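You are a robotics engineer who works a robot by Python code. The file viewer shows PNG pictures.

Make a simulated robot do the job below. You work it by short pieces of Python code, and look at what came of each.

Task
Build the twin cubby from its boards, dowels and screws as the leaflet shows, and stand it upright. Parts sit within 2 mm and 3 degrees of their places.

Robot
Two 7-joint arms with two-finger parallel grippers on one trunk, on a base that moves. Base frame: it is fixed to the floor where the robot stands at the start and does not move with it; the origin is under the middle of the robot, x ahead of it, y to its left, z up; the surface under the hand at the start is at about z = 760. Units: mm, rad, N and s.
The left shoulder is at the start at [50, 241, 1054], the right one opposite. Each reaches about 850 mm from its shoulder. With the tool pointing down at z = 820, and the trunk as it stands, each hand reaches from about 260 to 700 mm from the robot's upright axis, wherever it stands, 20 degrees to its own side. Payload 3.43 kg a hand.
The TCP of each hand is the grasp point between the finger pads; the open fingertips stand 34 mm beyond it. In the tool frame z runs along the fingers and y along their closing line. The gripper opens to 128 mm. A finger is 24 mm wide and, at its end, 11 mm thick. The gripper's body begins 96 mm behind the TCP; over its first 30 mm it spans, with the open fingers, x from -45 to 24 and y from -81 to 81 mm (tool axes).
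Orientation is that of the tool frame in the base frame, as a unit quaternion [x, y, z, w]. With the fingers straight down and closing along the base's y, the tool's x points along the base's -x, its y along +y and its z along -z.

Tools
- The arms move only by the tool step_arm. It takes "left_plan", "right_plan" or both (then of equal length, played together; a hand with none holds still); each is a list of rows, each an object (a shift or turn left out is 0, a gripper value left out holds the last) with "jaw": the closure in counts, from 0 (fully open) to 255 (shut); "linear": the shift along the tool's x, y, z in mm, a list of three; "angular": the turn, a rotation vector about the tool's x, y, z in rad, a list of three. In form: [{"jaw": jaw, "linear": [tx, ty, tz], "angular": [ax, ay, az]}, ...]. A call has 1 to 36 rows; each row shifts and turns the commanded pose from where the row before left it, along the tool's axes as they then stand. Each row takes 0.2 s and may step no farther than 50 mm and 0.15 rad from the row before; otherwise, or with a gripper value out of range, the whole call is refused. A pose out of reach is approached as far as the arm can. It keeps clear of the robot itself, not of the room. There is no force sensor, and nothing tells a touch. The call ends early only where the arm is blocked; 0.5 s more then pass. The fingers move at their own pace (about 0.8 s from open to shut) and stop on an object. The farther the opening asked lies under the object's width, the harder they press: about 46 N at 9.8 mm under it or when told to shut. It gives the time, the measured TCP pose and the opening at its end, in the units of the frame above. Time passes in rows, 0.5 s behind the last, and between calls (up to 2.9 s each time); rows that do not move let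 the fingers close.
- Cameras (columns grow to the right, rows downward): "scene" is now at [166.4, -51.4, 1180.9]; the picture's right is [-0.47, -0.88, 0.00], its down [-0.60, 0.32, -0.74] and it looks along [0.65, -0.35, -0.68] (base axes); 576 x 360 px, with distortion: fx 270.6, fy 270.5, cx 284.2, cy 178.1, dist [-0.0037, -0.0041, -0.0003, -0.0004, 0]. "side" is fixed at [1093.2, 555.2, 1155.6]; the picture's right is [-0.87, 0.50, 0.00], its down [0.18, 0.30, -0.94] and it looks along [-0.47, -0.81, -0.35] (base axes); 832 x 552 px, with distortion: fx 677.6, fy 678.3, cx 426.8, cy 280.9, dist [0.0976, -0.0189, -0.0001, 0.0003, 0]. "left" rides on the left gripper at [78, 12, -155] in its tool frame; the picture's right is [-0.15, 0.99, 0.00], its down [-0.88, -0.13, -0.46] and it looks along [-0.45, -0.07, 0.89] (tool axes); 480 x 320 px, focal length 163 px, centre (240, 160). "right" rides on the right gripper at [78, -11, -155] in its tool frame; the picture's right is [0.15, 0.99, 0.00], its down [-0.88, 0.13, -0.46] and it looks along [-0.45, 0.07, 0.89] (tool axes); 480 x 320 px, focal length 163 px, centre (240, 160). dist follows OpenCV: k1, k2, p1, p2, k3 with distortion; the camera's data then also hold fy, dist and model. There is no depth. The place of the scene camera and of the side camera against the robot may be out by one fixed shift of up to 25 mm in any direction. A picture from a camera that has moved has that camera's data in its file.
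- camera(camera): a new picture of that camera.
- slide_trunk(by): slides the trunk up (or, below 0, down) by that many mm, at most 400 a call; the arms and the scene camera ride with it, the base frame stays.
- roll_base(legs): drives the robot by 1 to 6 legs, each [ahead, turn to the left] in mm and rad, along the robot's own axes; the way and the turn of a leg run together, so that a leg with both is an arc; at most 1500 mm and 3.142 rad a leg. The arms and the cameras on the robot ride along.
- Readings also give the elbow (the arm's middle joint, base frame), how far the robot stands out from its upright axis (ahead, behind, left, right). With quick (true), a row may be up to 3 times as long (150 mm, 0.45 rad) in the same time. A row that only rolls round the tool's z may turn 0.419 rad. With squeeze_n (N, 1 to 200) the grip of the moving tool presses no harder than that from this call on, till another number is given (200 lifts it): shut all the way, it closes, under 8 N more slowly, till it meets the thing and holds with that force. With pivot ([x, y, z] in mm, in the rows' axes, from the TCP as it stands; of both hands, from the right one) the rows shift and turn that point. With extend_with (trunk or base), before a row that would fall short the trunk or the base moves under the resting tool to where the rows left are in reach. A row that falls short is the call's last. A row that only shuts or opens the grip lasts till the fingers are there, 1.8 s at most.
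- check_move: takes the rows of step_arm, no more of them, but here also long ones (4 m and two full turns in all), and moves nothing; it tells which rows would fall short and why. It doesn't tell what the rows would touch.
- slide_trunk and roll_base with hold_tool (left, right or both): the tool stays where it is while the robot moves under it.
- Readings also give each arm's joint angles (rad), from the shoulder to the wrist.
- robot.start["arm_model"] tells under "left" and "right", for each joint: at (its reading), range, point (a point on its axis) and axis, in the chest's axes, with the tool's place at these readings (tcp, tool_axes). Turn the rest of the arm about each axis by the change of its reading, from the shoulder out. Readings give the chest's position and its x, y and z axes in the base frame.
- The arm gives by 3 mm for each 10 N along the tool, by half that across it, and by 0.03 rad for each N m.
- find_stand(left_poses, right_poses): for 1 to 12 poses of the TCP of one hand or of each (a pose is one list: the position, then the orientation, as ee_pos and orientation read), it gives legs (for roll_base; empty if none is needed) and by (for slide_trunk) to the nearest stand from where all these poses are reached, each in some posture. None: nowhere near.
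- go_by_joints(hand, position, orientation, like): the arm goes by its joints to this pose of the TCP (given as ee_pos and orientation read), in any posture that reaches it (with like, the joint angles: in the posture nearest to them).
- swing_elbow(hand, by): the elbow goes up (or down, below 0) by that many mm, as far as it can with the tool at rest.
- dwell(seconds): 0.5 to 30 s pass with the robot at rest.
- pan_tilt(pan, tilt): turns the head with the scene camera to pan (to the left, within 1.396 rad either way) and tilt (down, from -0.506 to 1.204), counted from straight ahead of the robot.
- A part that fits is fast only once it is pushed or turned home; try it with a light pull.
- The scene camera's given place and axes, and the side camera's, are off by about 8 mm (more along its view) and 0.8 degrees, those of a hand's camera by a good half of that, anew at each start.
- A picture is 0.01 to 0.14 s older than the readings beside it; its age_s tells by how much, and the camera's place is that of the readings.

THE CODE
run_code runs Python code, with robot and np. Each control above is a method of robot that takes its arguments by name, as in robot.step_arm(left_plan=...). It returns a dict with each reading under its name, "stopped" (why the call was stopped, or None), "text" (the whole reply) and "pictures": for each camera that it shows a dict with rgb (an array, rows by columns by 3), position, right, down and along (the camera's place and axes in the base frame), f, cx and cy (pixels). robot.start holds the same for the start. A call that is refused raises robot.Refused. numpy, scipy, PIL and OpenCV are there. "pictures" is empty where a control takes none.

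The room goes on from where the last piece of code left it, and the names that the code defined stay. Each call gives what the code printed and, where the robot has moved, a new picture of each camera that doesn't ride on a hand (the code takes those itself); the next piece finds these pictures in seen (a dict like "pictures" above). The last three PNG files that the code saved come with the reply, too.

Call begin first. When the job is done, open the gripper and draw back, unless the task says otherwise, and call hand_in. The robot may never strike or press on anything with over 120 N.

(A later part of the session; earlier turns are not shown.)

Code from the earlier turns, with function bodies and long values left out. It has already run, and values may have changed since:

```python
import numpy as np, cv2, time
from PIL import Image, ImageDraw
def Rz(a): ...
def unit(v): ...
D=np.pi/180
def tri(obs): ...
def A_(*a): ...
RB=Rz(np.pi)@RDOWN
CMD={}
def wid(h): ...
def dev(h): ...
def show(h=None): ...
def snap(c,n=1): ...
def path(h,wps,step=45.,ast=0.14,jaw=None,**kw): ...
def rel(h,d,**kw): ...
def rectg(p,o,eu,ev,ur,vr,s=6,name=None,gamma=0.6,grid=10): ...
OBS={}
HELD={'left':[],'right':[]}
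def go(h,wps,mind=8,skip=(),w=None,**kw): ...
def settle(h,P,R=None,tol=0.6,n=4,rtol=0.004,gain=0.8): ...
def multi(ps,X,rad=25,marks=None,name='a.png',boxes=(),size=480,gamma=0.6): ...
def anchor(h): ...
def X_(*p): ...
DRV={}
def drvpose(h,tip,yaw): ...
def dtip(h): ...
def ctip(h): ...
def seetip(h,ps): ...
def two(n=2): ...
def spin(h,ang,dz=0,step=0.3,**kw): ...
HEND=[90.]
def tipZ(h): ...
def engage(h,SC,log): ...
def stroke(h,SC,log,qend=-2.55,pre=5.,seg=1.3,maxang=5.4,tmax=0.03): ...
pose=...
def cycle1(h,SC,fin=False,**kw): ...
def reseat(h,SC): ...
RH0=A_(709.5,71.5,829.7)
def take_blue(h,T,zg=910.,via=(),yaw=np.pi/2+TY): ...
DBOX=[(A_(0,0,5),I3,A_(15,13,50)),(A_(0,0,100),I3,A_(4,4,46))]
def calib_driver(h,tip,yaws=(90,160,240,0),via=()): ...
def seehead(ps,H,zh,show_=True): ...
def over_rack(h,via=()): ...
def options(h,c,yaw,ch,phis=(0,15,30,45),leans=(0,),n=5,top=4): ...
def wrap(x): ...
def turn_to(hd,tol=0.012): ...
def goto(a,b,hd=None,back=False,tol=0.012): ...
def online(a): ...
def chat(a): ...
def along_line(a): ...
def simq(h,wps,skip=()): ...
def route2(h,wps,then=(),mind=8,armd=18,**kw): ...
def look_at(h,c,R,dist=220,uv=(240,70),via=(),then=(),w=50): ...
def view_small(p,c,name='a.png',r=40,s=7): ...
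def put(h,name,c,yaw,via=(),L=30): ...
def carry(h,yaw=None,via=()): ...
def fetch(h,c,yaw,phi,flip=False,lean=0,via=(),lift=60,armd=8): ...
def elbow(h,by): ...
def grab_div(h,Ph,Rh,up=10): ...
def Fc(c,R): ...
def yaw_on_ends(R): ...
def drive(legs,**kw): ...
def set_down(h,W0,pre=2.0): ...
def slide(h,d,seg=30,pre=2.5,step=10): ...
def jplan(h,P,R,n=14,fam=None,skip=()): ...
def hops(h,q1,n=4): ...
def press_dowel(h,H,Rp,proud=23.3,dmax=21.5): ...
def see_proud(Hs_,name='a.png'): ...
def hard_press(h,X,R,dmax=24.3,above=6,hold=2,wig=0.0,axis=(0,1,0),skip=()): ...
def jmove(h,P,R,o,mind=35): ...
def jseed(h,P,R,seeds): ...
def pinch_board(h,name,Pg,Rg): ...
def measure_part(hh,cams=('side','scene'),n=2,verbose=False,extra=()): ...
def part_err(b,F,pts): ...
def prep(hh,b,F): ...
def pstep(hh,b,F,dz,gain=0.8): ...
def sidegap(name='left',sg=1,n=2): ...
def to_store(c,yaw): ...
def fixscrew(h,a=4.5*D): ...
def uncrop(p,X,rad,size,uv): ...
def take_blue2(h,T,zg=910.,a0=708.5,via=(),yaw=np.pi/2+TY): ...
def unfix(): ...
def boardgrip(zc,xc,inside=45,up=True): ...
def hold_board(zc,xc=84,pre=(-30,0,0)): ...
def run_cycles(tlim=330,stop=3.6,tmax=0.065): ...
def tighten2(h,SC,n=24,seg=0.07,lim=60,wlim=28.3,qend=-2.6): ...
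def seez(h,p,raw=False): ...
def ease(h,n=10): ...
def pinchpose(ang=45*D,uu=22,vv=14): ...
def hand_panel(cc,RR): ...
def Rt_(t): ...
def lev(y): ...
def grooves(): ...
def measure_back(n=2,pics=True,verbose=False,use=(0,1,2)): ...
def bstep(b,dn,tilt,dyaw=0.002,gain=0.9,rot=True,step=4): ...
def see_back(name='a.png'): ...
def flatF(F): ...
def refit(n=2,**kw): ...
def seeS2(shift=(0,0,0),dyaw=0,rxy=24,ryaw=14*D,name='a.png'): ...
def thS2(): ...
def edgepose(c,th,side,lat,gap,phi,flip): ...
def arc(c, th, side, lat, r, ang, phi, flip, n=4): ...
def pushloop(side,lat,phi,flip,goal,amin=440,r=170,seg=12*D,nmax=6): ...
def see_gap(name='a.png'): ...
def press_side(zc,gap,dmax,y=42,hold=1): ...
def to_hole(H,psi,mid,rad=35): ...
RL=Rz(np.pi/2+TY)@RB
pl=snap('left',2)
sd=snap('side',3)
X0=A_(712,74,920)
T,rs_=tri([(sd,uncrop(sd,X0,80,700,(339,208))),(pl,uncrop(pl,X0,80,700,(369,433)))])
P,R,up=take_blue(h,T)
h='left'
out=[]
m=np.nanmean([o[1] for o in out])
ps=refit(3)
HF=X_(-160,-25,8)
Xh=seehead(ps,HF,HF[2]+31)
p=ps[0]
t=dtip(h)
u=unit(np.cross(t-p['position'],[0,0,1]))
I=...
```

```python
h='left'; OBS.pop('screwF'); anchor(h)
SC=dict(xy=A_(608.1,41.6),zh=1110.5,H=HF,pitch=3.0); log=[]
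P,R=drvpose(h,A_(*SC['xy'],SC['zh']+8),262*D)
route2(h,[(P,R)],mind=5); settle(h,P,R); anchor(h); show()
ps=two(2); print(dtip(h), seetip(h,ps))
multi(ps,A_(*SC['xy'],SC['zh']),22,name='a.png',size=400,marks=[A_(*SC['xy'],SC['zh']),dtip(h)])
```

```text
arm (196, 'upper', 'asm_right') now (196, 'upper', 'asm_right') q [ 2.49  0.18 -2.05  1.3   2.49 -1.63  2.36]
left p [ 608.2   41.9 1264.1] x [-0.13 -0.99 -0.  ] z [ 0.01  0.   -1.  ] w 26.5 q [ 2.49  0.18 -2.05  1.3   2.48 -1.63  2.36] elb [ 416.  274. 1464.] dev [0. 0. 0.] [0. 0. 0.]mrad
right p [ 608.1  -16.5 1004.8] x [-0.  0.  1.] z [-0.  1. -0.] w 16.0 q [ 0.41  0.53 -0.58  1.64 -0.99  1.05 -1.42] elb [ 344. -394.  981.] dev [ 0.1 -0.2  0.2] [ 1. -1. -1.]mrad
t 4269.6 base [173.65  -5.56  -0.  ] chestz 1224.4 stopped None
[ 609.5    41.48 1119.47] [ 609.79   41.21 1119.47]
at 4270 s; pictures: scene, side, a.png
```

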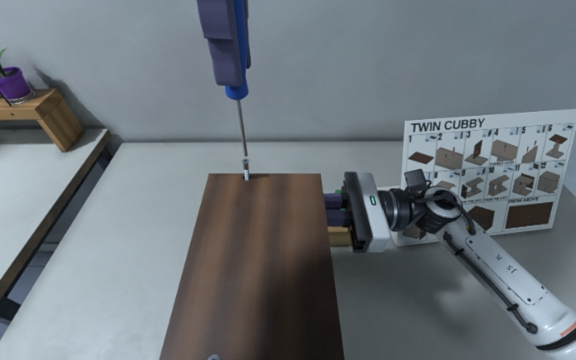

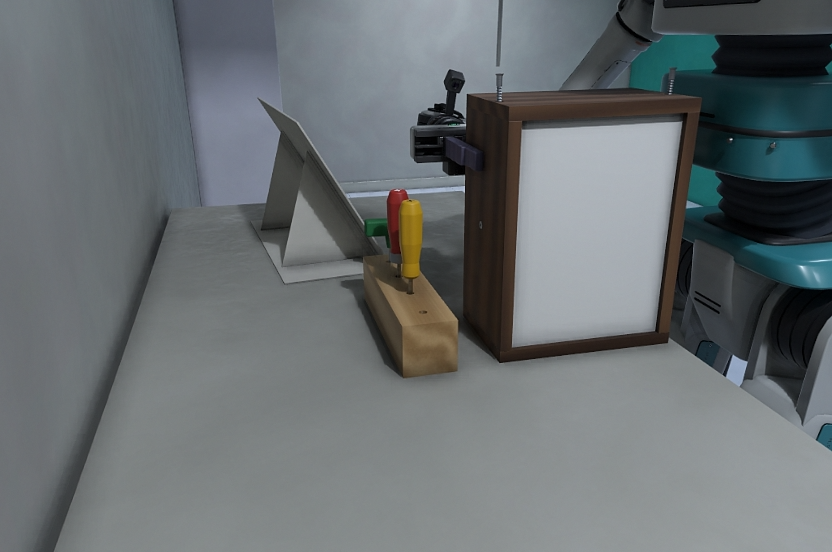

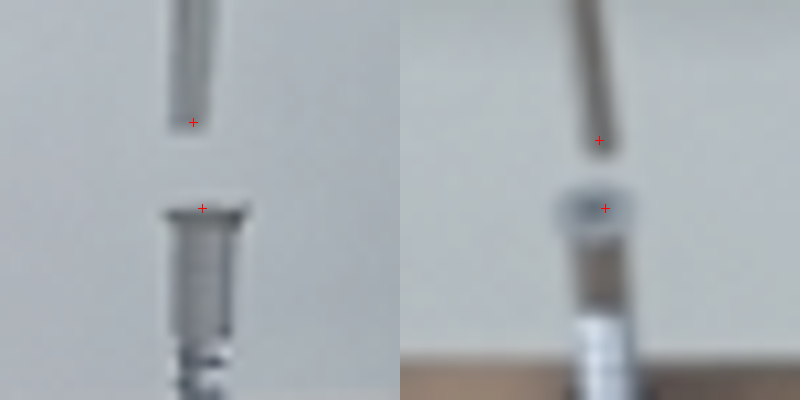

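```python
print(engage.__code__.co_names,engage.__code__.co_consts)
zs=engage(h,SC,log); print('zs',zs); show(); print(log)
ps=two(2); print(dtip(h), seetip(h,ps))
multi(ps,A_(*SC['xy'],SC['zh']),22,name='a.png',size=400,marks=[A_(*SC['xy'],SC['zh']),dtip(h)])
```

```text
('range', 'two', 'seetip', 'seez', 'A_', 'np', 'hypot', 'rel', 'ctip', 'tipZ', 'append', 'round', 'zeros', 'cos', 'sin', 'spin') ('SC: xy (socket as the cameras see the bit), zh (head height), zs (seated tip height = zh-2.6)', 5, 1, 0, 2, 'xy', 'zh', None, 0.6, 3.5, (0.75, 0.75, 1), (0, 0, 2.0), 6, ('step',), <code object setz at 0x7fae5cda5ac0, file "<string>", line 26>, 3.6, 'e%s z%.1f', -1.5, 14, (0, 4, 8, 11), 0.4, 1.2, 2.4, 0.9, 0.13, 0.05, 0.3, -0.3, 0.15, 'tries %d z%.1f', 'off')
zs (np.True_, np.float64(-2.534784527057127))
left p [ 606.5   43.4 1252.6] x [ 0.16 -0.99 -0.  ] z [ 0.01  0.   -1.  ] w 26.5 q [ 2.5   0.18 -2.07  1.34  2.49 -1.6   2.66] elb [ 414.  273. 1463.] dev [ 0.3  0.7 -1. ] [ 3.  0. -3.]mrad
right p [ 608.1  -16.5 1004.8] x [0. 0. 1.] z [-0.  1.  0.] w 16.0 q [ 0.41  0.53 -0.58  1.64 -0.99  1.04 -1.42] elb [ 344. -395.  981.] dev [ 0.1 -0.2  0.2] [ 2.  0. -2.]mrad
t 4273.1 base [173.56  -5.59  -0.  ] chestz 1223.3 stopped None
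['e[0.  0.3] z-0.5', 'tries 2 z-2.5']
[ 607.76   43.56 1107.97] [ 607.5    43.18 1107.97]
at 4273 s; pictures: scene, side, a.png
```

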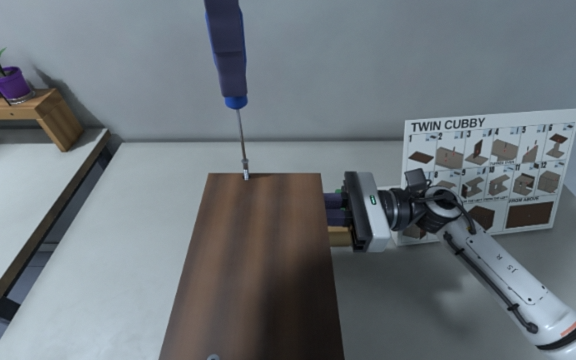

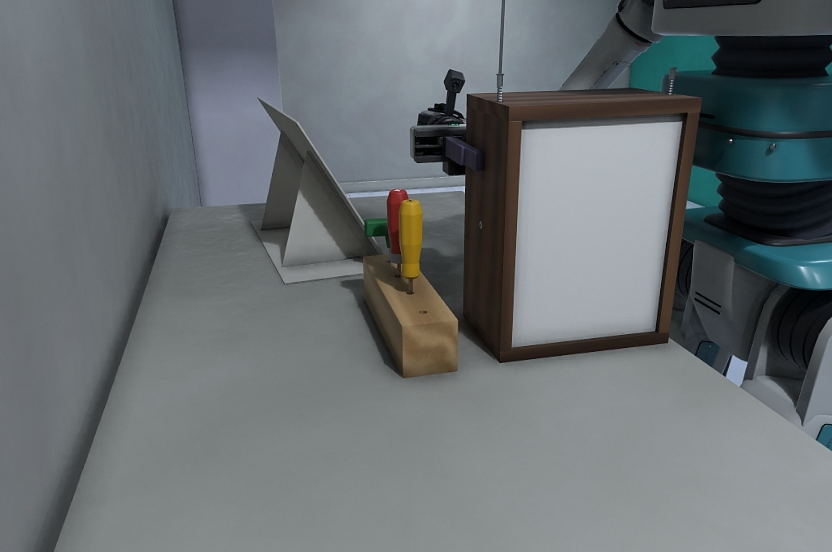

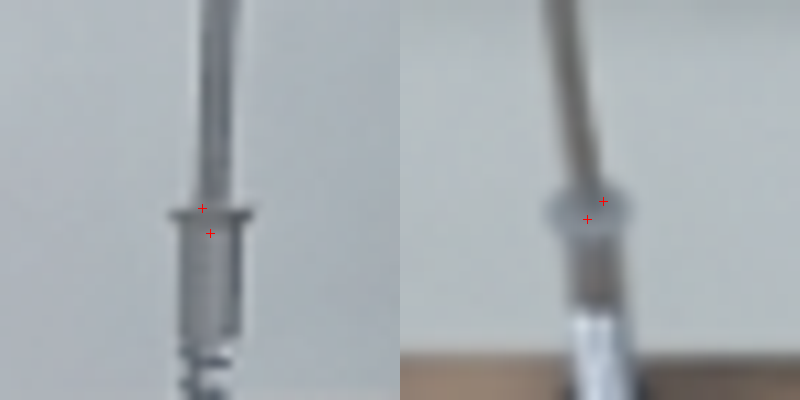

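```python
log=[]
r_=stroke(h,SC,log,tmax=0.065); print(r_,log); show()
ps=two(2); print(dtip(h), seetip(h,ps))
multi(ps,A_(*SC['xy'],SC['zh']-4),22,name='a.png',size=400,marks=[A_(*SC['xy'],SC['zh']),dtip(h)])
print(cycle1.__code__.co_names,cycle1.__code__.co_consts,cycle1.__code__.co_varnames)
```

```text
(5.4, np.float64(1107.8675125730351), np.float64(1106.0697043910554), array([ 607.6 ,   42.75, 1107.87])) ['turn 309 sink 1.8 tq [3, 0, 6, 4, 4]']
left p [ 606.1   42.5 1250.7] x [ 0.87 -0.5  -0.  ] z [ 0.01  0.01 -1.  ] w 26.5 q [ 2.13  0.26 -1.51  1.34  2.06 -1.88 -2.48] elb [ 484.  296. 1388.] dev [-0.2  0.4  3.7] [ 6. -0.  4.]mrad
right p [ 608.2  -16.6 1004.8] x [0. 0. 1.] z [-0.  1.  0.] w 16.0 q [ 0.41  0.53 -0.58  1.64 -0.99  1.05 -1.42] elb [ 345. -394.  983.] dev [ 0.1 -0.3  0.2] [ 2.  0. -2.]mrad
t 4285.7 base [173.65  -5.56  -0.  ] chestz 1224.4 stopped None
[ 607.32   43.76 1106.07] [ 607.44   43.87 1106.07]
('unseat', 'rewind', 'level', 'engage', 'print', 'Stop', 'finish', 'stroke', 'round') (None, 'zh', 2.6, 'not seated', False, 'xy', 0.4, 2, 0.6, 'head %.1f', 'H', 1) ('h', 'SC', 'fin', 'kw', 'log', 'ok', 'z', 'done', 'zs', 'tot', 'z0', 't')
at 4286 s; pictures: scene, side, a.png
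```

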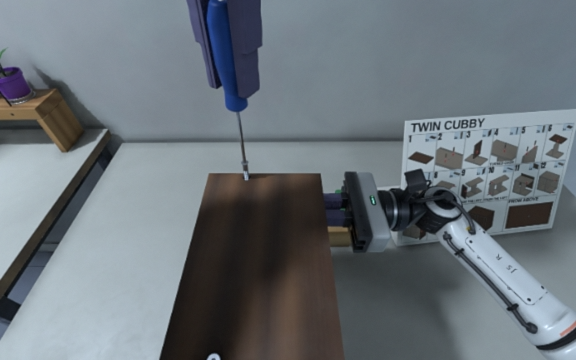

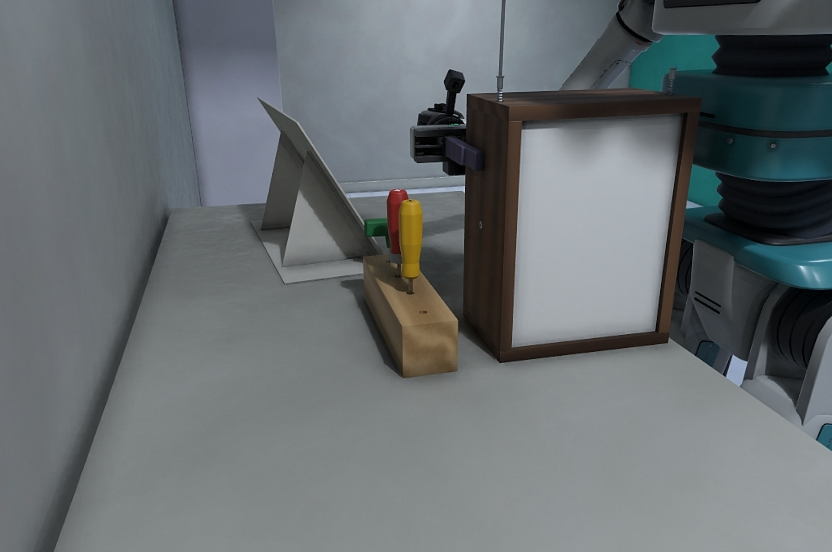

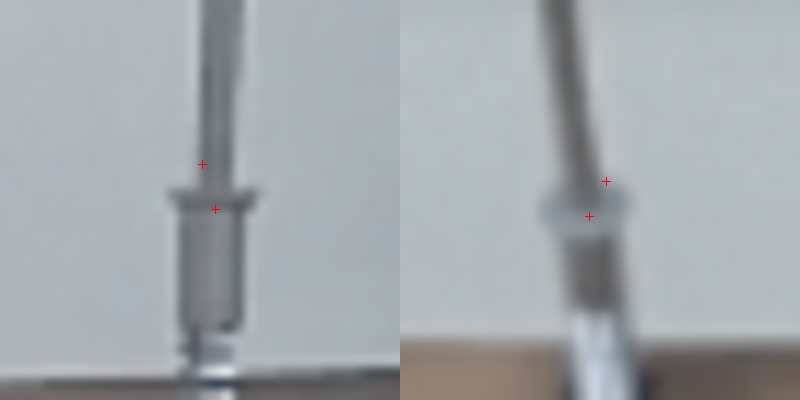

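```python
SC['zh']=float(r_[2])+2.6; SC['xy']=seetip(h,two(2))[:2]; print(SC)
run_cycles(tlim=300,stop=3.0,tmax=0.065)
```

```text
{'xy': array([607.45,  43.9 ]), 'zh': 1108.6697043910553, 'H': array([ 607.46,   43.8 , 1079.5 ]), 'pitch': 3.0, 'off': np.float64(2.0354601532128527)}
dev jump left [-0.3  0.4  3.6] [ 0.2 -1.5 -3.1] rows 4
['e[-0.2 -0.4] z-3.2', 'tries 0 z-3.2', 'turn 245 sink 2.6 tq [10, 11, 9, 13]'] head 25.9 [607.6  44. ]
dev jump left [-1.9  0.7  1.1] [ 1.2 -0.4 -4.9] rows 3
['e[0.4 0.2] z-2.3', 'tries 0 z-2.3', 'turn 243 sink 0.8 tq [12, 12, 12, 12]'] head 23.5 [607.6  44. ]
['e[ 0.3 -0.3] z-2.6', 'tries 0 z-2.6', 'turn 243 sink 1.3 tq [8, 10, 18, 11]'] head 22.0 [607.5  44. ]
['e[-0.2  0.3] z-2.6', 'tries 0 z-2.6', 'turn 243 sink 2.0 tq [18, 16, 18, 12]'] head 20.0 [607.5  44.1]
real 331
left p [ 606.2   44.2 1239.7] x [ 0.82 -0.57  0.01] z [ 0.01 -0.   -1.  ] w 26.6 q [ 2.08  0.28 -1.47  1.38  2.02 -1.87 -2.54] elb [ 489.  300. 1376.] dev [-0.9  0.2  4.3] [-2. -6. 12.]mrad
right p [ 608.1  -16.3 1004.9] x [-0.  0.  1.] z [-0.  1. -0.] w 16.0 q [ 0.41  0.53 -0.58  1.63 -0.99  1.05 -1.42] elb [ 342. -395.  982.] dev [0.  0.  0.3] [ 0. -2.  2.]mrad
t 4368.4 base [173.56  -5.59  -0.  ] chestz 1224.9 stopped None
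at 4368 s; pictures: scene, side, b.png
```

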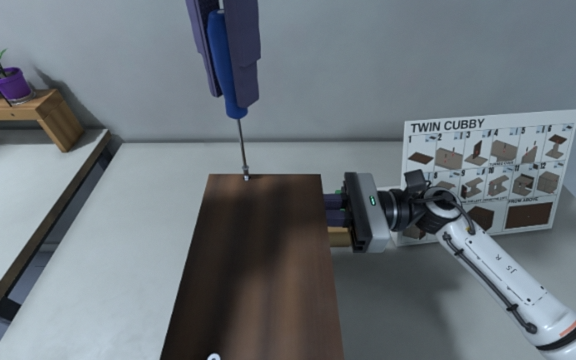

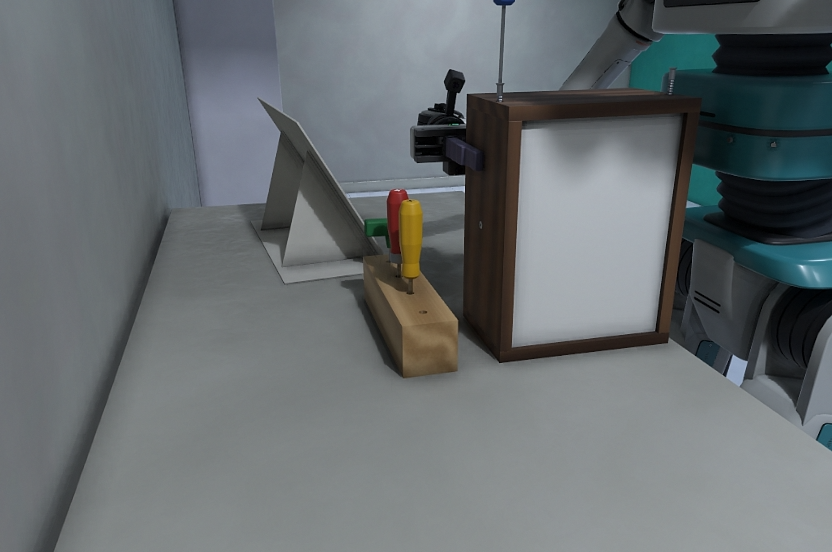

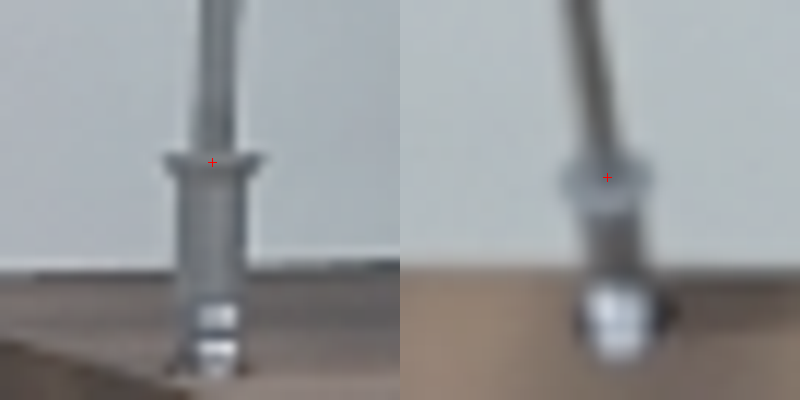

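```python
run_cycles(tlim=330,stop=3.0,tmax=0.065)
```

```text
['e[ 0.3 -0.4] z-1.4', 'tries 4 z-1.5', 'turn 223 sink 3.0 tq [28, 30, 30]'] head 18.0 [607.4  44.1]
['e[-0.2 -0.5] z-1.2', 'tries 7 z-2.1', 'turn 263 sink 2.4 tq [25, 29, 38, 32]'] head 16.0 [607.4  44.2]
['e[-0.1 -0.6] z-2.6', 'tries 0 z-2.6', 'turn 243 sink 2.0 tq [33, 26, 24, 22]'] head 14.0 [607.5  44.2]
real 420
left p [ 606.    44.3 1233. ] x [ 0.82 -0.57  0.01] z [ 0.01 -0.   -1.  ] w 26.6 q [ 2.08  0.29 -1.48  1.4   2.02 -1.86 -2.54] elb [ 486.  305. 1376.] dev [-1.7  1.2  4.7] [-7. -8. 22.]mrad
right p [ 608.1  -16.3 1004.8] x [0. 0. 1.] z [-0.  1.  0.] w 16.0 q [ 0.41  0.53 -0.58  1.63 -0.99  1.05 -1.42] elb [ 342. -394.  986.] dev [0.  0.  0.2] [ 2.  0. -2.]mrad
t 4460.9 base [173.56  -5.59  -0.  ] chestz 1226.1 stopped None
at 4461 s; pictures: scene, side, b.png
```

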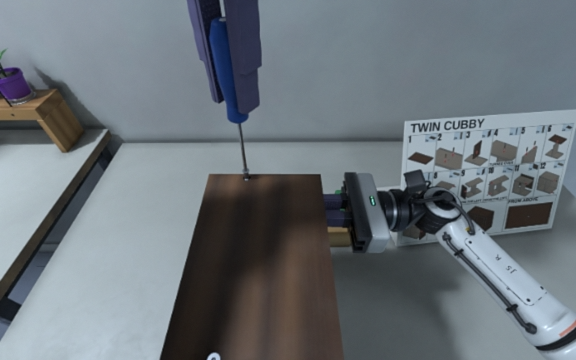

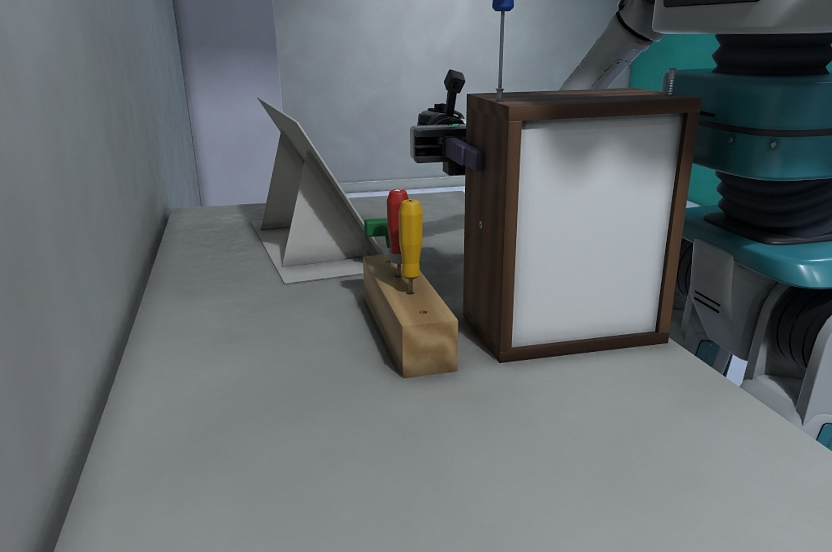

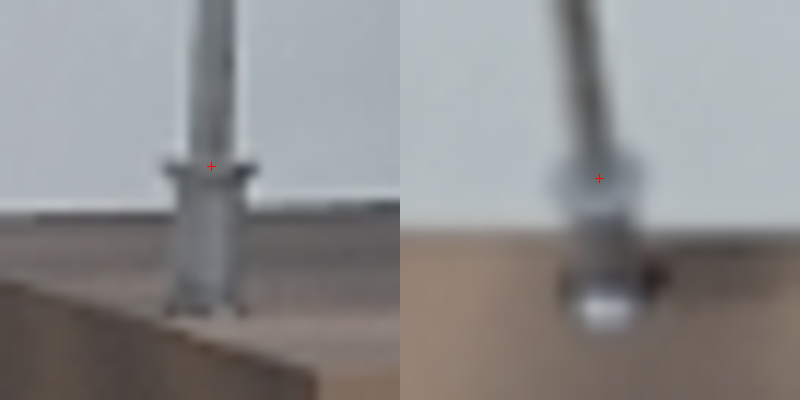

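```python
run_cycles(tlim=290,stop=3.0,tmax=0.065)
```

```text
dev jump left [-1.8 -0.3  5.4] [-0.4 -0.9 -1.5] rows 4
['e[0.1 0.7] z-2.5', 'tries 0 z-2.5', 'turn 243 sink 2.2 tq [32, 33, 25, 29]'] head 11.9 [607.5  44.1]
['e[ 0.3 -0.3] z-2.4', 'tries 0 z-2.4', 'turn 242 sink 2.0 tq [31, 26, 24, 28]'] head 10.0 [607.6  44.1]
dev jump left [-0.4  0.2  5.2] [ 1.4  0.7 -1.2] rows 4
['e[0.2 0.3] z-2.6', 'tries 0 z-2.6', 'turn 244 sink 2.0 tq [24, 26, 30, 31]'] head 8.0 [607.5  44.1]
dev jump left [ 0.4 -0.9  5.2] [ 2.3 -1.2 -2.7] rows 4
['e[ 0.1 -0.1] z-2.6', 'tries 0 z-2.6', 'turn 244 sink 2.0 tq [33, 33, 34, 32]'] head 6.0 [607.6  44.1]
real 362
left p [ 607.8   43.3 1224.2] x [ 0.82 -0.57 -0.  ] z [ 0.  0. -1.] w 27.1 q [ 2.05  0.29 -1.47  1.4   2.   -1.86 -2.54] elb [ 492.  302. 1364.] dev [0.5 1.2 5.4] [-3. -1. 32.]mrad
right p [ 608.1  -16.7 1004.8] x [-0. -0.  1.] z [-0.  1.  0.] w 16.0 q [ 0.41  0.53 -0.58  1.64 -0.99  1.04 -1.42] elb [ 344. -395.  978.] dev [ 0.  -0.4  0.2] [ 4. -1. -2.]mrad
t 4546.7 base [173.65  -5.56  -0.  ] chestz 1223.5 stopped None
at 4547 s; pictures: scene, side, b.png
```

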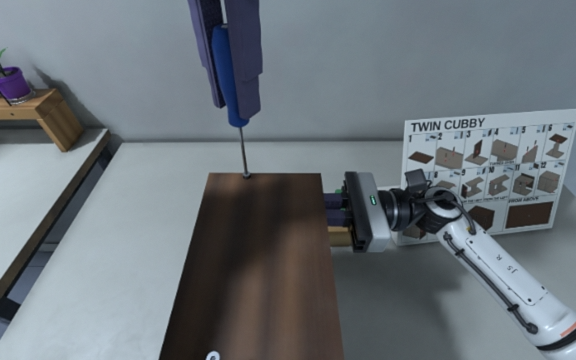

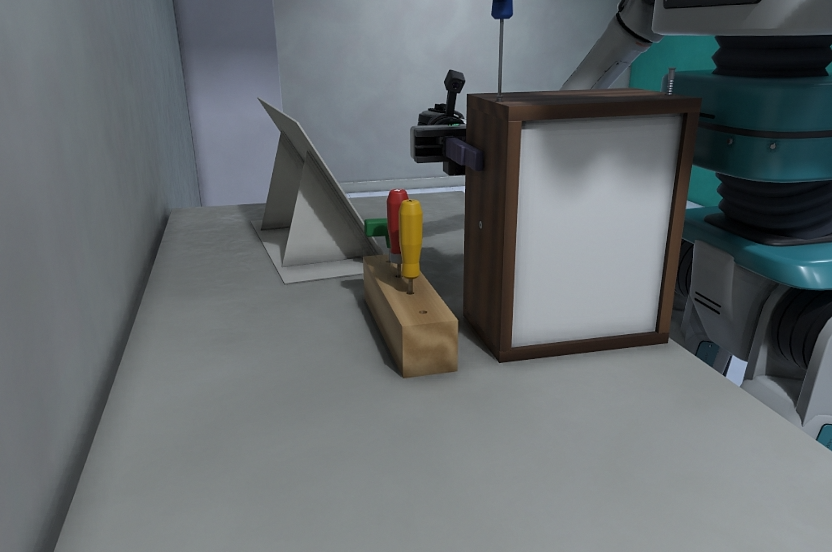

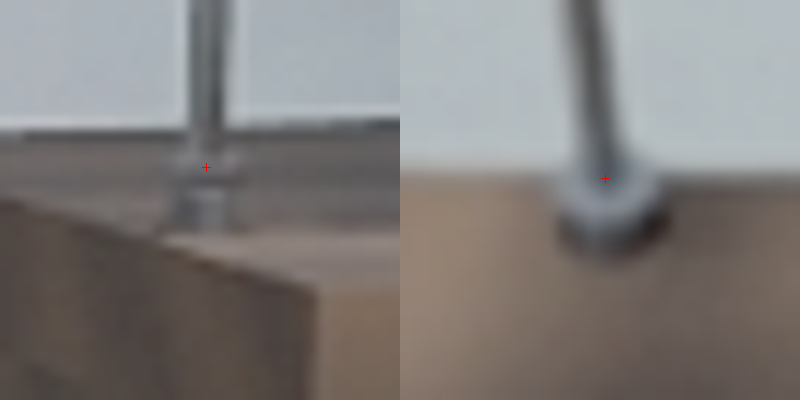

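```python
run_cycles(tlim=290,stop=3.0,tmax=0.065)
```

```text
['e[-0.2 -0.2] z-2.4', 'tries 0 z-2.4', 'turn 244 sink 1.9 tq [29, 35, 34, 28]'] head 4.1 [607.6  44. ]
dev jump left [-1.1 -1.5  6. ] [ 0.5  0.1 -1.1] rows 4
['e[-0.2  0.1] z-2.3', 'tries 0 z-2.3', 'turn 243 sink 2.2 tq [29, 33, 33, 32]'] head 1.9 [607.5  43.9]
real 169
left p [ 607.3   42.5 1218.7] x [ 0.82 -0.58  0.  ] z [ 0.    0.01 -1.  ] w 27.3 q [ 2.03  0.29 -1.45  1.42  1.98 -1.87 -2.53] elb [ 494.  304. 1360.] dev [ 0.7 -0.5  5.1] [ 1. -7. 32.]mrad
right p [ 608.   -16.8 1004.8] x [ 0. -0.  1.] z [-0.  1.  0.] w 16.0 q [ 0.41  0.53 -0.58  1.64 -0.99  1.04 -1.42] elb [ 345. -392.  980.] dev [-0.1 -0.4  0.2] [ 4.  1. -0.]mrad
t 4587.6 base [173.56  -5.59  -0.  ] chestz 1223.8 stopped None
at 4588 s; pictures: scene, side, b.png
```

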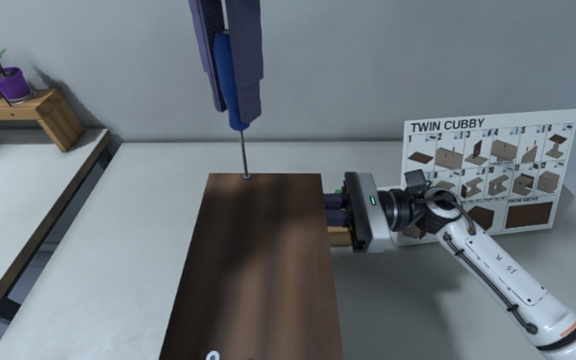

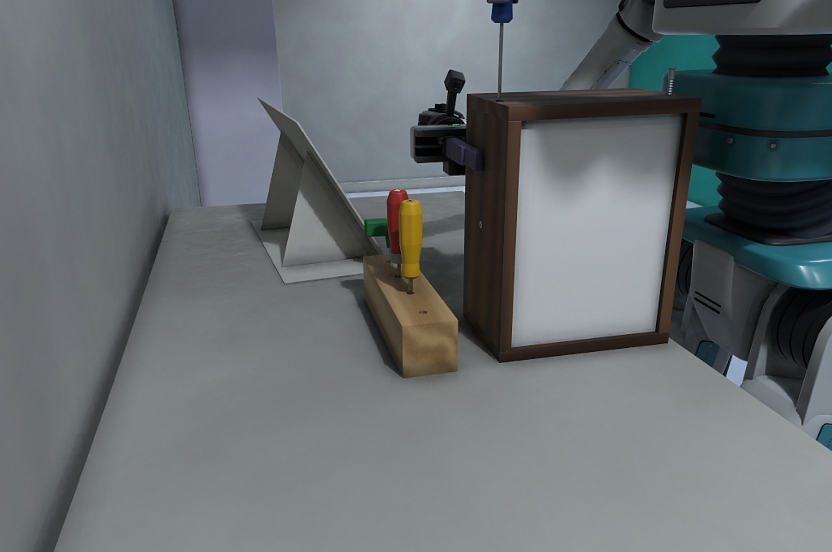

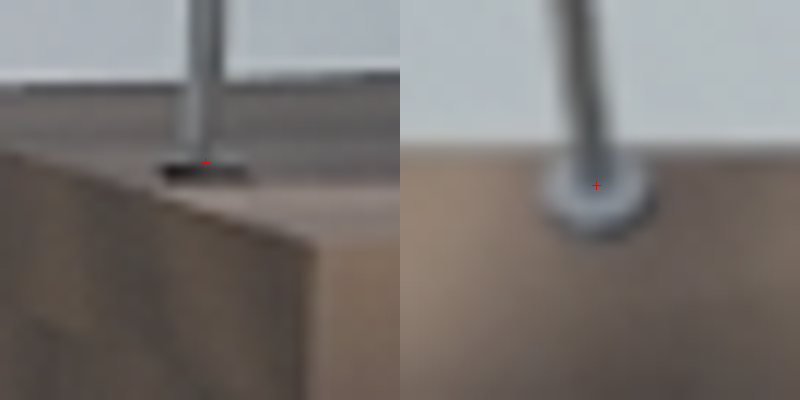

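```python
cycle1(h,SC,tmax=0.055,maxang=3.2); show()
ps=two(2); multi(ps,A_(*SC['xy'],SC['zh']-2),20,name='b.png',size=400,marks=[A_(*SC['xy'],SC['zh'])]); print(SC)
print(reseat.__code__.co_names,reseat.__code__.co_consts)
```

```text
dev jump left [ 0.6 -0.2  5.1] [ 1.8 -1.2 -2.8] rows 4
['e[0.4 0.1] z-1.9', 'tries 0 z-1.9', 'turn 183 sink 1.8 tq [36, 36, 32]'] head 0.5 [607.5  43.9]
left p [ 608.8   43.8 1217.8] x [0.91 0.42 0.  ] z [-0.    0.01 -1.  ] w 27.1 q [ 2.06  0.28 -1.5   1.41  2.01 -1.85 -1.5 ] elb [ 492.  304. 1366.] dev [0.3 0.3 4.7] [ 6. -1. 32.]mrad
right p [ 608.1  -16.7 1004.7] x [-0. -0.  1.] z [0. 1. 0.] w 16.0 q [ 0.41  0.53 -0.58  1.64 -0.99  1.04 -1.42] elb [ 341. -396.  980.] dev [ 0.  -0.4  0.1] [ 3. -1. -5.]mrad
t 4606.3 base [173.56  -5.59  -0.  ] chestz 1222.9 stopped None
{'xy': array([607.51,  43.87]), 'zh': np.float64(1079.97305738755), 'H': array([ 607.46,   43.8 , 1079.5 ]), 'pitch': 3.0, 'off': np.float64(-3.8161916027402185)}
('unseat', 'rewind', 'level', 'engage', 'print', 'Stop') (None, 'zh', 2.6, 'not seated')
at 4606 s; pictures: scene, side, b.png
```

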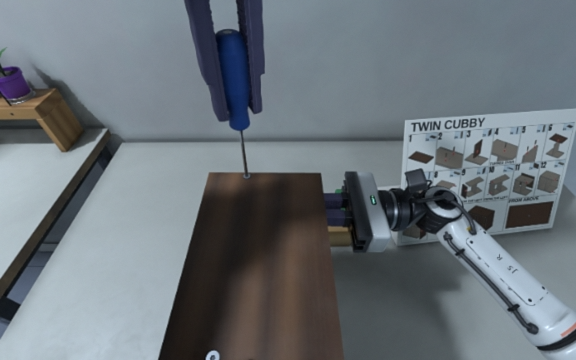

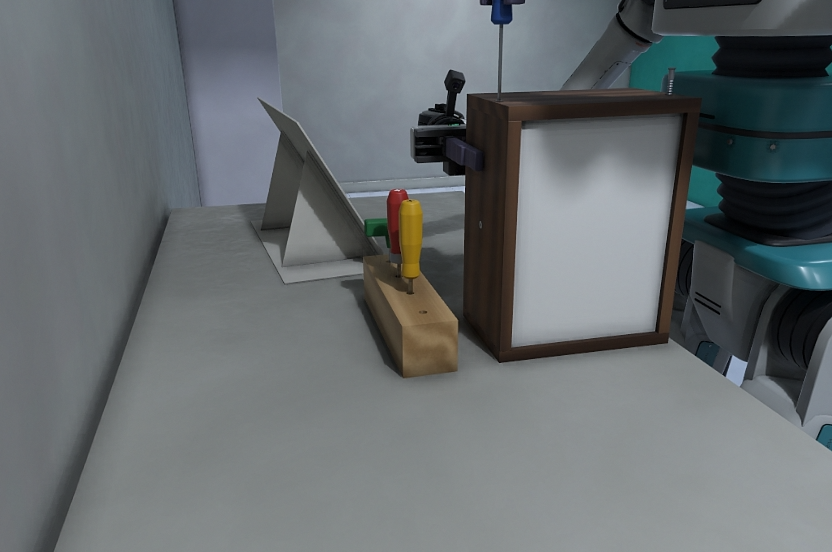

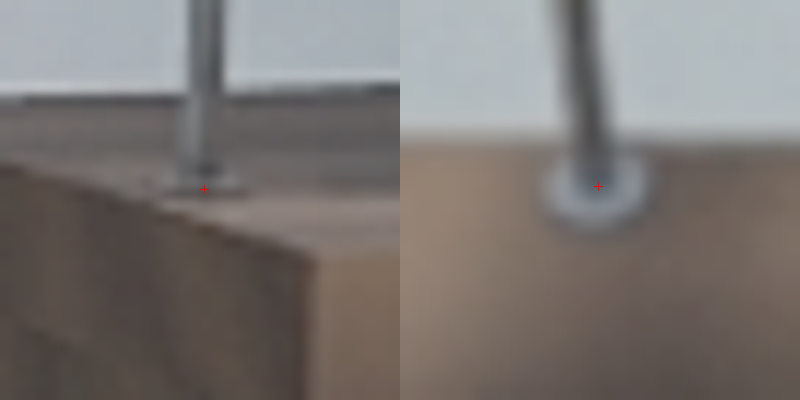

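```python
reseat(h,SC); print(SC)
dz=(SC['zh']-2.6-6+SC['off'])-ctip(h)[2]; print('dz',dz); assert -9<dz<2
rel(h,(0,0,dz)); print(dev(h))
done=tighten2(h,SC,n=14,seg=0.1,wlim=28.8); show()
```

```text
['e[-0.1  0.1] z-2.2', 'tries 0 z-2.2']
{'xy': array([607.51,  43.87]), 'zh': np.float64(1079.97305738755), 'H': array([ 607.46,   43.8 , 1079.5 ]), 'pitch': 3.0, 'off': np.float64(-3.4113614725588377)}
dz -5.0
(array([0.69, 0.4 , 4.9 ]), array([-0.  , -0.  ,  0.03]))
[(46.0, 26.4, -2.0), (40.0, 26.5, -5.0), (38.0, 27.0, -5.0), (44.0, 27.0, -2.0, -0.21), (42.0, 27.2, -5.0), (43.0, 27.2, -5.0), (38.0, 27.2, -5.0), (35.0, 27.3, -2.0, -0.3), (41.0, 27.3, -3.0), (36.0, 27.3, -3.0), (39.0, 27.4, -2.0), (31.0, 27.4, -5.0, -0.44), (37.0, 27.6, -7.0), (37.0, 27.7, -3.0)] head -0.10 False
left p [ 606.5   44.3 1217.1] x [-0.99 -0.14 -0.  ] z [ 0.   -0.01 -1.  ] w 27.7 q [ 2.25  0.29 -1.78  1.44  2.22 -1.66  1.25] elb [ 462.  307. 1411.] dev [0.3 1.4 5.2] [-3.  1. 37.]mrad
right p [ 608.   -16.8 1004.6] x [-0. -0.  1.] z [0. 1. 0.] w 16.0 q [ 0.41  0.53 -0.58  1.64 -0.99  1.04 -1.42] elb [ 341. -394.  979.] dev [-0.1 -0.5  0. ] [ 3. -1. -3.]mrad
t 4625.4 base [173.65  -5.56  -0.  ] chestz 1225.2 stopped None
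at 4625 s; pictures: scene, side
```

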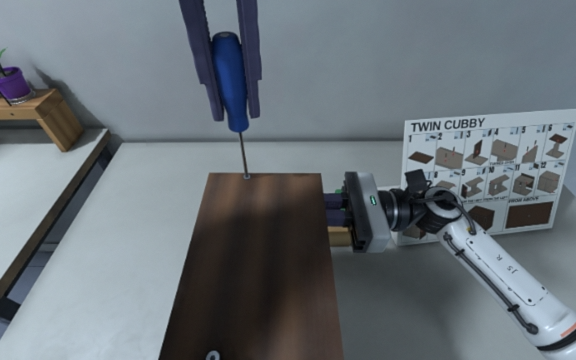

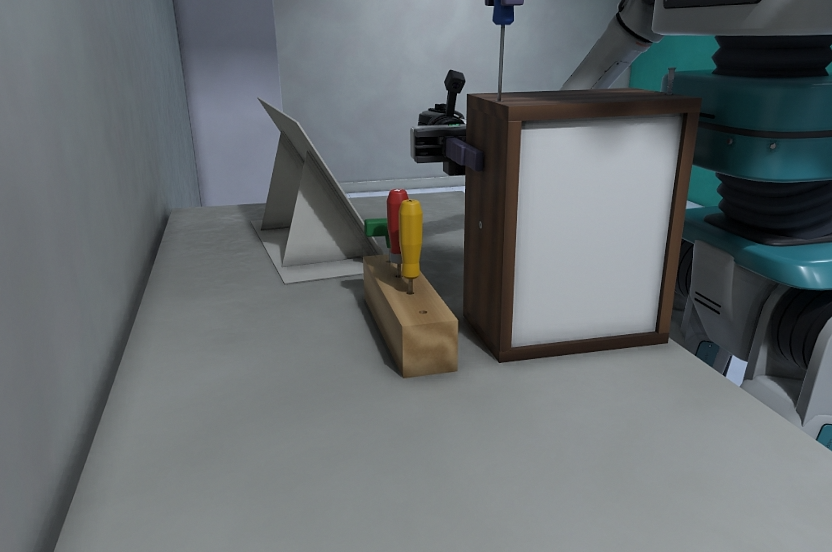

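```python
ease(h)
done=tighten2(h,SC,n=16,seg=0.1,wlim=28.8); show()
```

```text
ease [(1, 27.6), (7, 26.8)] [0.3 0.7] [0.3 0.8 5.2] 26.7
[(33.0, 26.8, -4.0), (43.0, 26.6, -5.0), (40.0, 26.7, -4.0), (28.0, 27.1, -5.0, -0.24), (31.0, 27.6, -2.0), (35.0, 27.9, -6.0), (33.0, 28.1, -5.0), (40.0, 28.5, -3.0, -0.36), (25.0, 29.2, -6.0)] head -0.55 True
left p [ 608.6   44.6 1216. ] x [-0.79  0.61  0.  ] z [-0.01 -0.01 -1.  ] w 29.2 q [ 2.15  0.3  -1.65  1.42  2.12 -1.74  0.51] elb [ 477.  307. 1390.] dev [1.7 1.4 4.5] [-1.  9. 25.]mrad
right p [ 608.   -16.8 1004.7] x [-0. -0.  1.] z [0. 1. 0.] w 16.0 q [ 0.41  0.53 -0.58  1.64 -0.99  1.04 -1.42] elb [ 344. -394.  980.] dev [-0.1 -0.4  0.1] [ 4. -1. -6.]mrad
t 4632.5 base [173.65  -5.56  -0.  ] chestz 1224.3 stopped None
at 4632 s; pictures: scene, side
```

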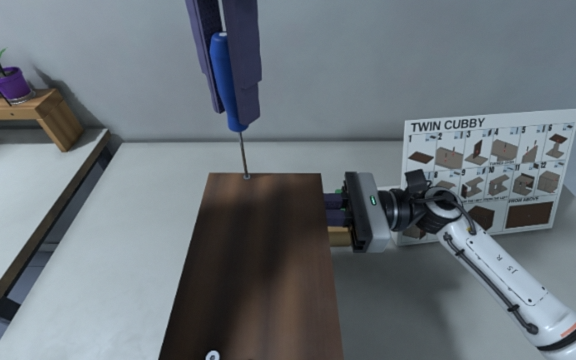

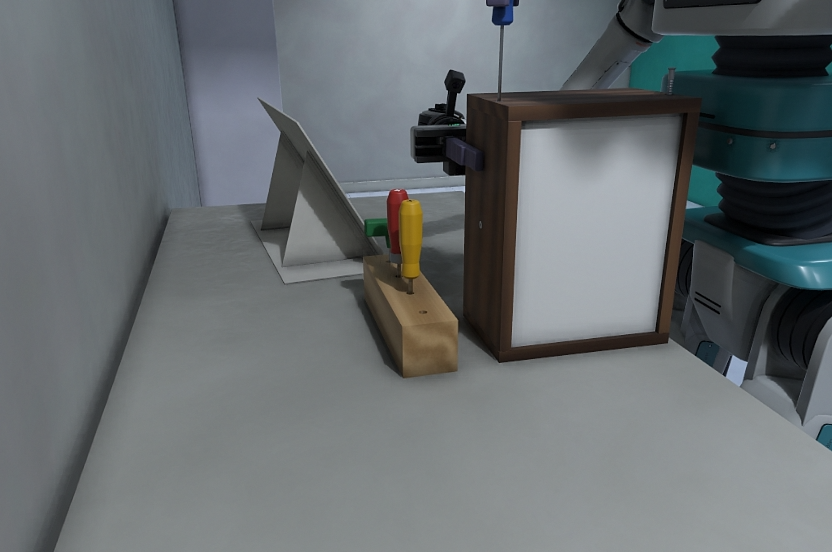

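```python
ease(h)
done=tighten2(h,SC,n=12,seg=0.1,wlim=28.8); show()
```

```text
ease [(-6, 29.3), (-3, 28.7), (1, 28.4), (0, 27.8), (-1, 27.2), (-13, 27.1), (-37, 27.0)] [ 0.7 -0.2] [0.3 0.3 5.2] 27.0
[(0.0, 26.4, -6.0), (11.0, 26.3, -6.0), (40.0, 26.8, -6.0), (37.0, 27.2, -5.0, -0.19), (33.0, 27.3, -5.0), (32.0, 28.1, -5.0), (41.0, 28.9, -6.0)] head -0.60 True
left p [ 609.9   44.8 1215.2] x [-0.61  0.79 -0.  ] z [-0.01 -0.01 -1.  ] w 28.9 q [ 2.14  0.3  -1.62  1.42  2.1  -1.76  0.25] elb [ 479.  307. 1385.] dev [2.4 1.9 4. ] [-3.  9. 41.]mrad
right p [ 608.   -16.8 1004.7] x [-0. -0.  1.] z [0. 1. 0.] w 16.0 q [ 0.41  0.53 -0.58  1.64 -0.99  1.04 -1.42] elb [ 346. -393.  979.] dev [-0.1 -0.5  0.1] [ 4. -1. -6.]mrad
t 4641.1 base [173.56  -5.59  -0.  ] chestz 1225.0 stopped None
at 4641 s; pictures: scene, side
```

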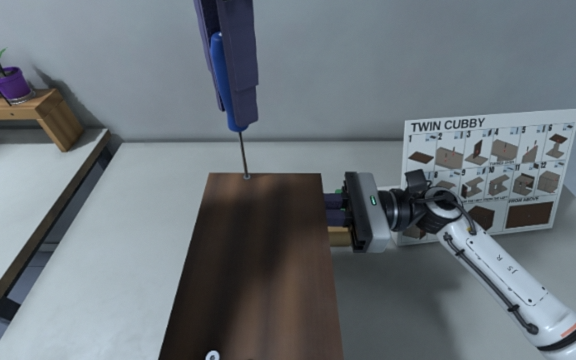

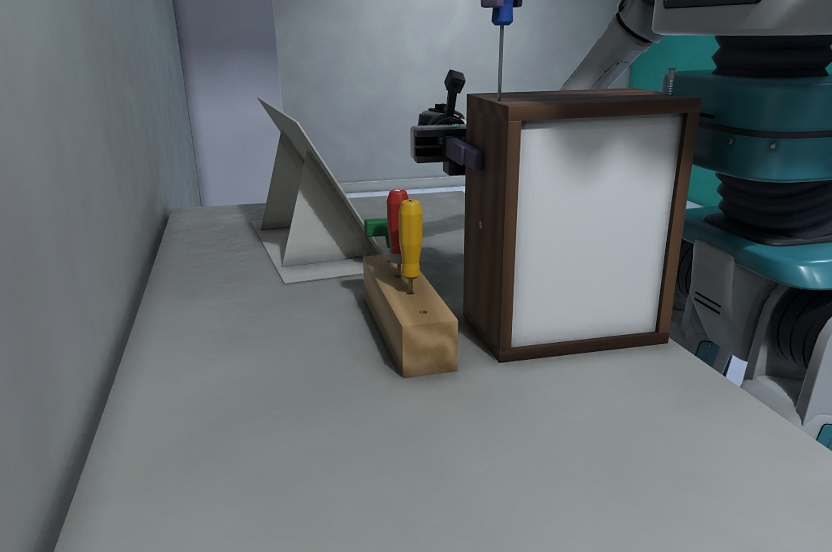

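```python
def yawR(h): 
    R=pose(h)[1]; return np.arctan2(R[1,0],R[0,0])
def ease2(h,n=10,wstop=27.2):
    o=[]
    for i in range(n):
        spin(h,0.05,step=0.1); o.append((round(yawR(h),3),round(dev(h)[1][2]*1000),wid(h)))
        if wid(h)<wstop or o[-1][1]<-12: break
    lat=(dtip(h)-ctip(h))[:2]; rel(h,(*(lat*0.8),0)); print('ease',[tuple(float(x) for x in a) for a in o],lat.round(1),dev(h),wid(h))
def tight3(h,n=8,seg=0.1,wlim=28.8,step=0.1):
    o=[]
    for i in range(n):
        spin(h,-seg,dz=0,step=step); o.append((round(yawR(h),3),round(dev(h)[1][2]*1000),wid(h)))
        if wid(h)>wlim: break
    print('turn',[tuple(float(x) for x in a) for a in o],'head %.2f'%(tipZ(h)+2.6-SC['H'][2]),dev(h))
print(yawR(h),wid(h))
ease2(h); tight3(h); 
ps=two(2); multi(ps,A_(*SC['xy'],SC['zh']-2),20,name='b.png',size=400,marks=[A_(*SC['xy'],SC['zh'])])
p=snap('left',1); from PIL import Image; Image.fromarray(p['rgb'].astype(np.uint8)).resize((960,640)).save('c.png')
```

```text
2.2244050982777184 28.9
ease [(2.236, 2.0, 28.9), (2.281, -3.0, 28.6), (2.327, -7.0, 27.9), (2.378, -5.0, 27.1)] [0.2 0.4] (array([0.48, 0.37, 4.13]), array([-0.  ,  0.  ,  0.01])) 26.7
turn [(2.315, 32.0, 27.2), (2.229, 45.0, 28.0), (2.136, 52.0, 29.2)] head -0.69 (array([0.65, 1.56, 5.23]), array([-0.  ,  0.01,  0.05]))
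at 4646 s; pictures: scene, side, b.png, c.png
```

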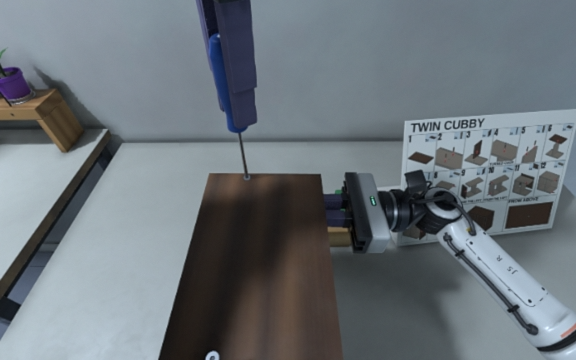

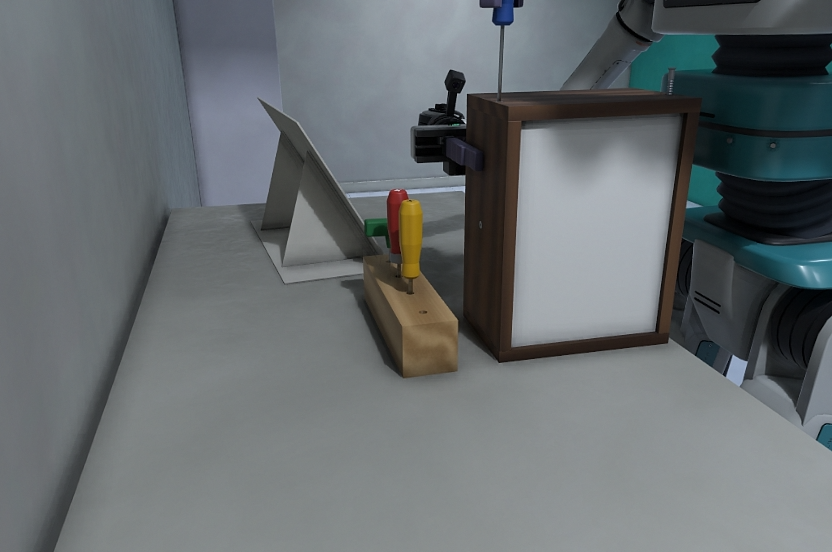

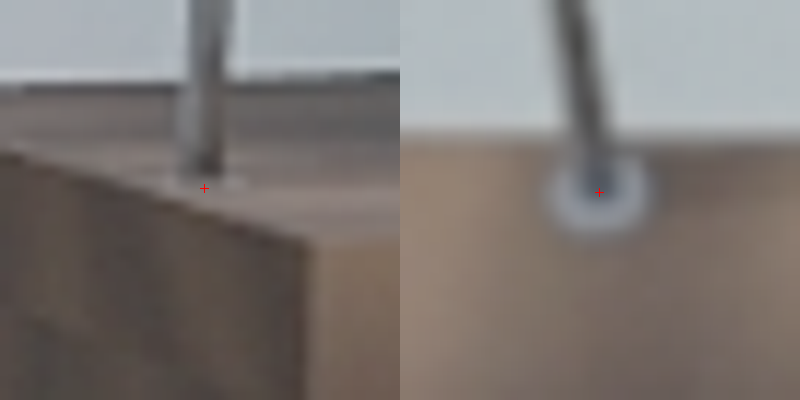

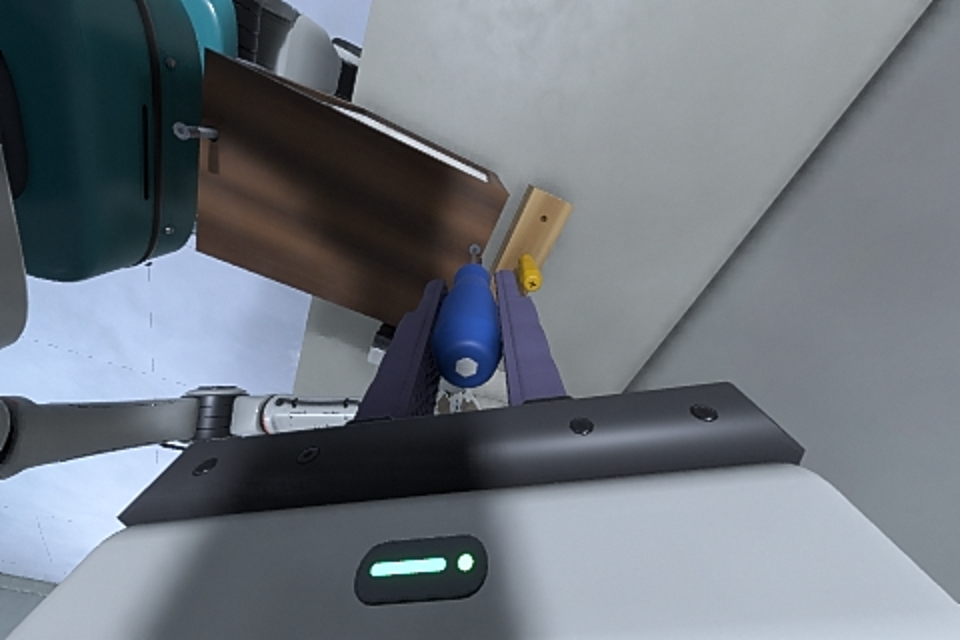

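```python
ease2(h); tight3(h); ease2(h); tight3(h)
```

```text
ease [(2.138, 5.0, 29.2), (2.18, -4.0, 28.9), (2.234, 1.0, 28.3), (2.282, -1.0, 27.9), (2.331, -2.0, 26.9)] [1.2 1. ] (array([1.19, 0.28, 2.83]), array([0.  , 0.01, 0.01])) 26.5
turn [(2.284, 50.0, 26.9), (2.178, 45.0, 27.9), (2.067, 34.0, 29.2)] head -0.40 (array([ 2.09, -1.02,  3.73]), array([-0.01,  0.01,  0.03]))
ease [(2.077, -6.0, 29.2), (2.13, -4.0, 29.5), (2.183, -1.0, 29.1), (2.229, -5.0, 28.6), (2.27, -13.0, 28.5)] [ 0.8 -1. ] (array([1.09, 0.35, 2.73]), array([-0.  ,  0.01, -0.01])) 27.9
turn [(2.222, 38.0, 27.7), (2.133, 49.0, 28.6), (2.03, 47.0, 29.5)] head -7.04 (array([ 1.39, -1.01,  3.33]), array([-0.01,  0.  ,  0.05]))
at 4656 s; pictures: scene, side
```

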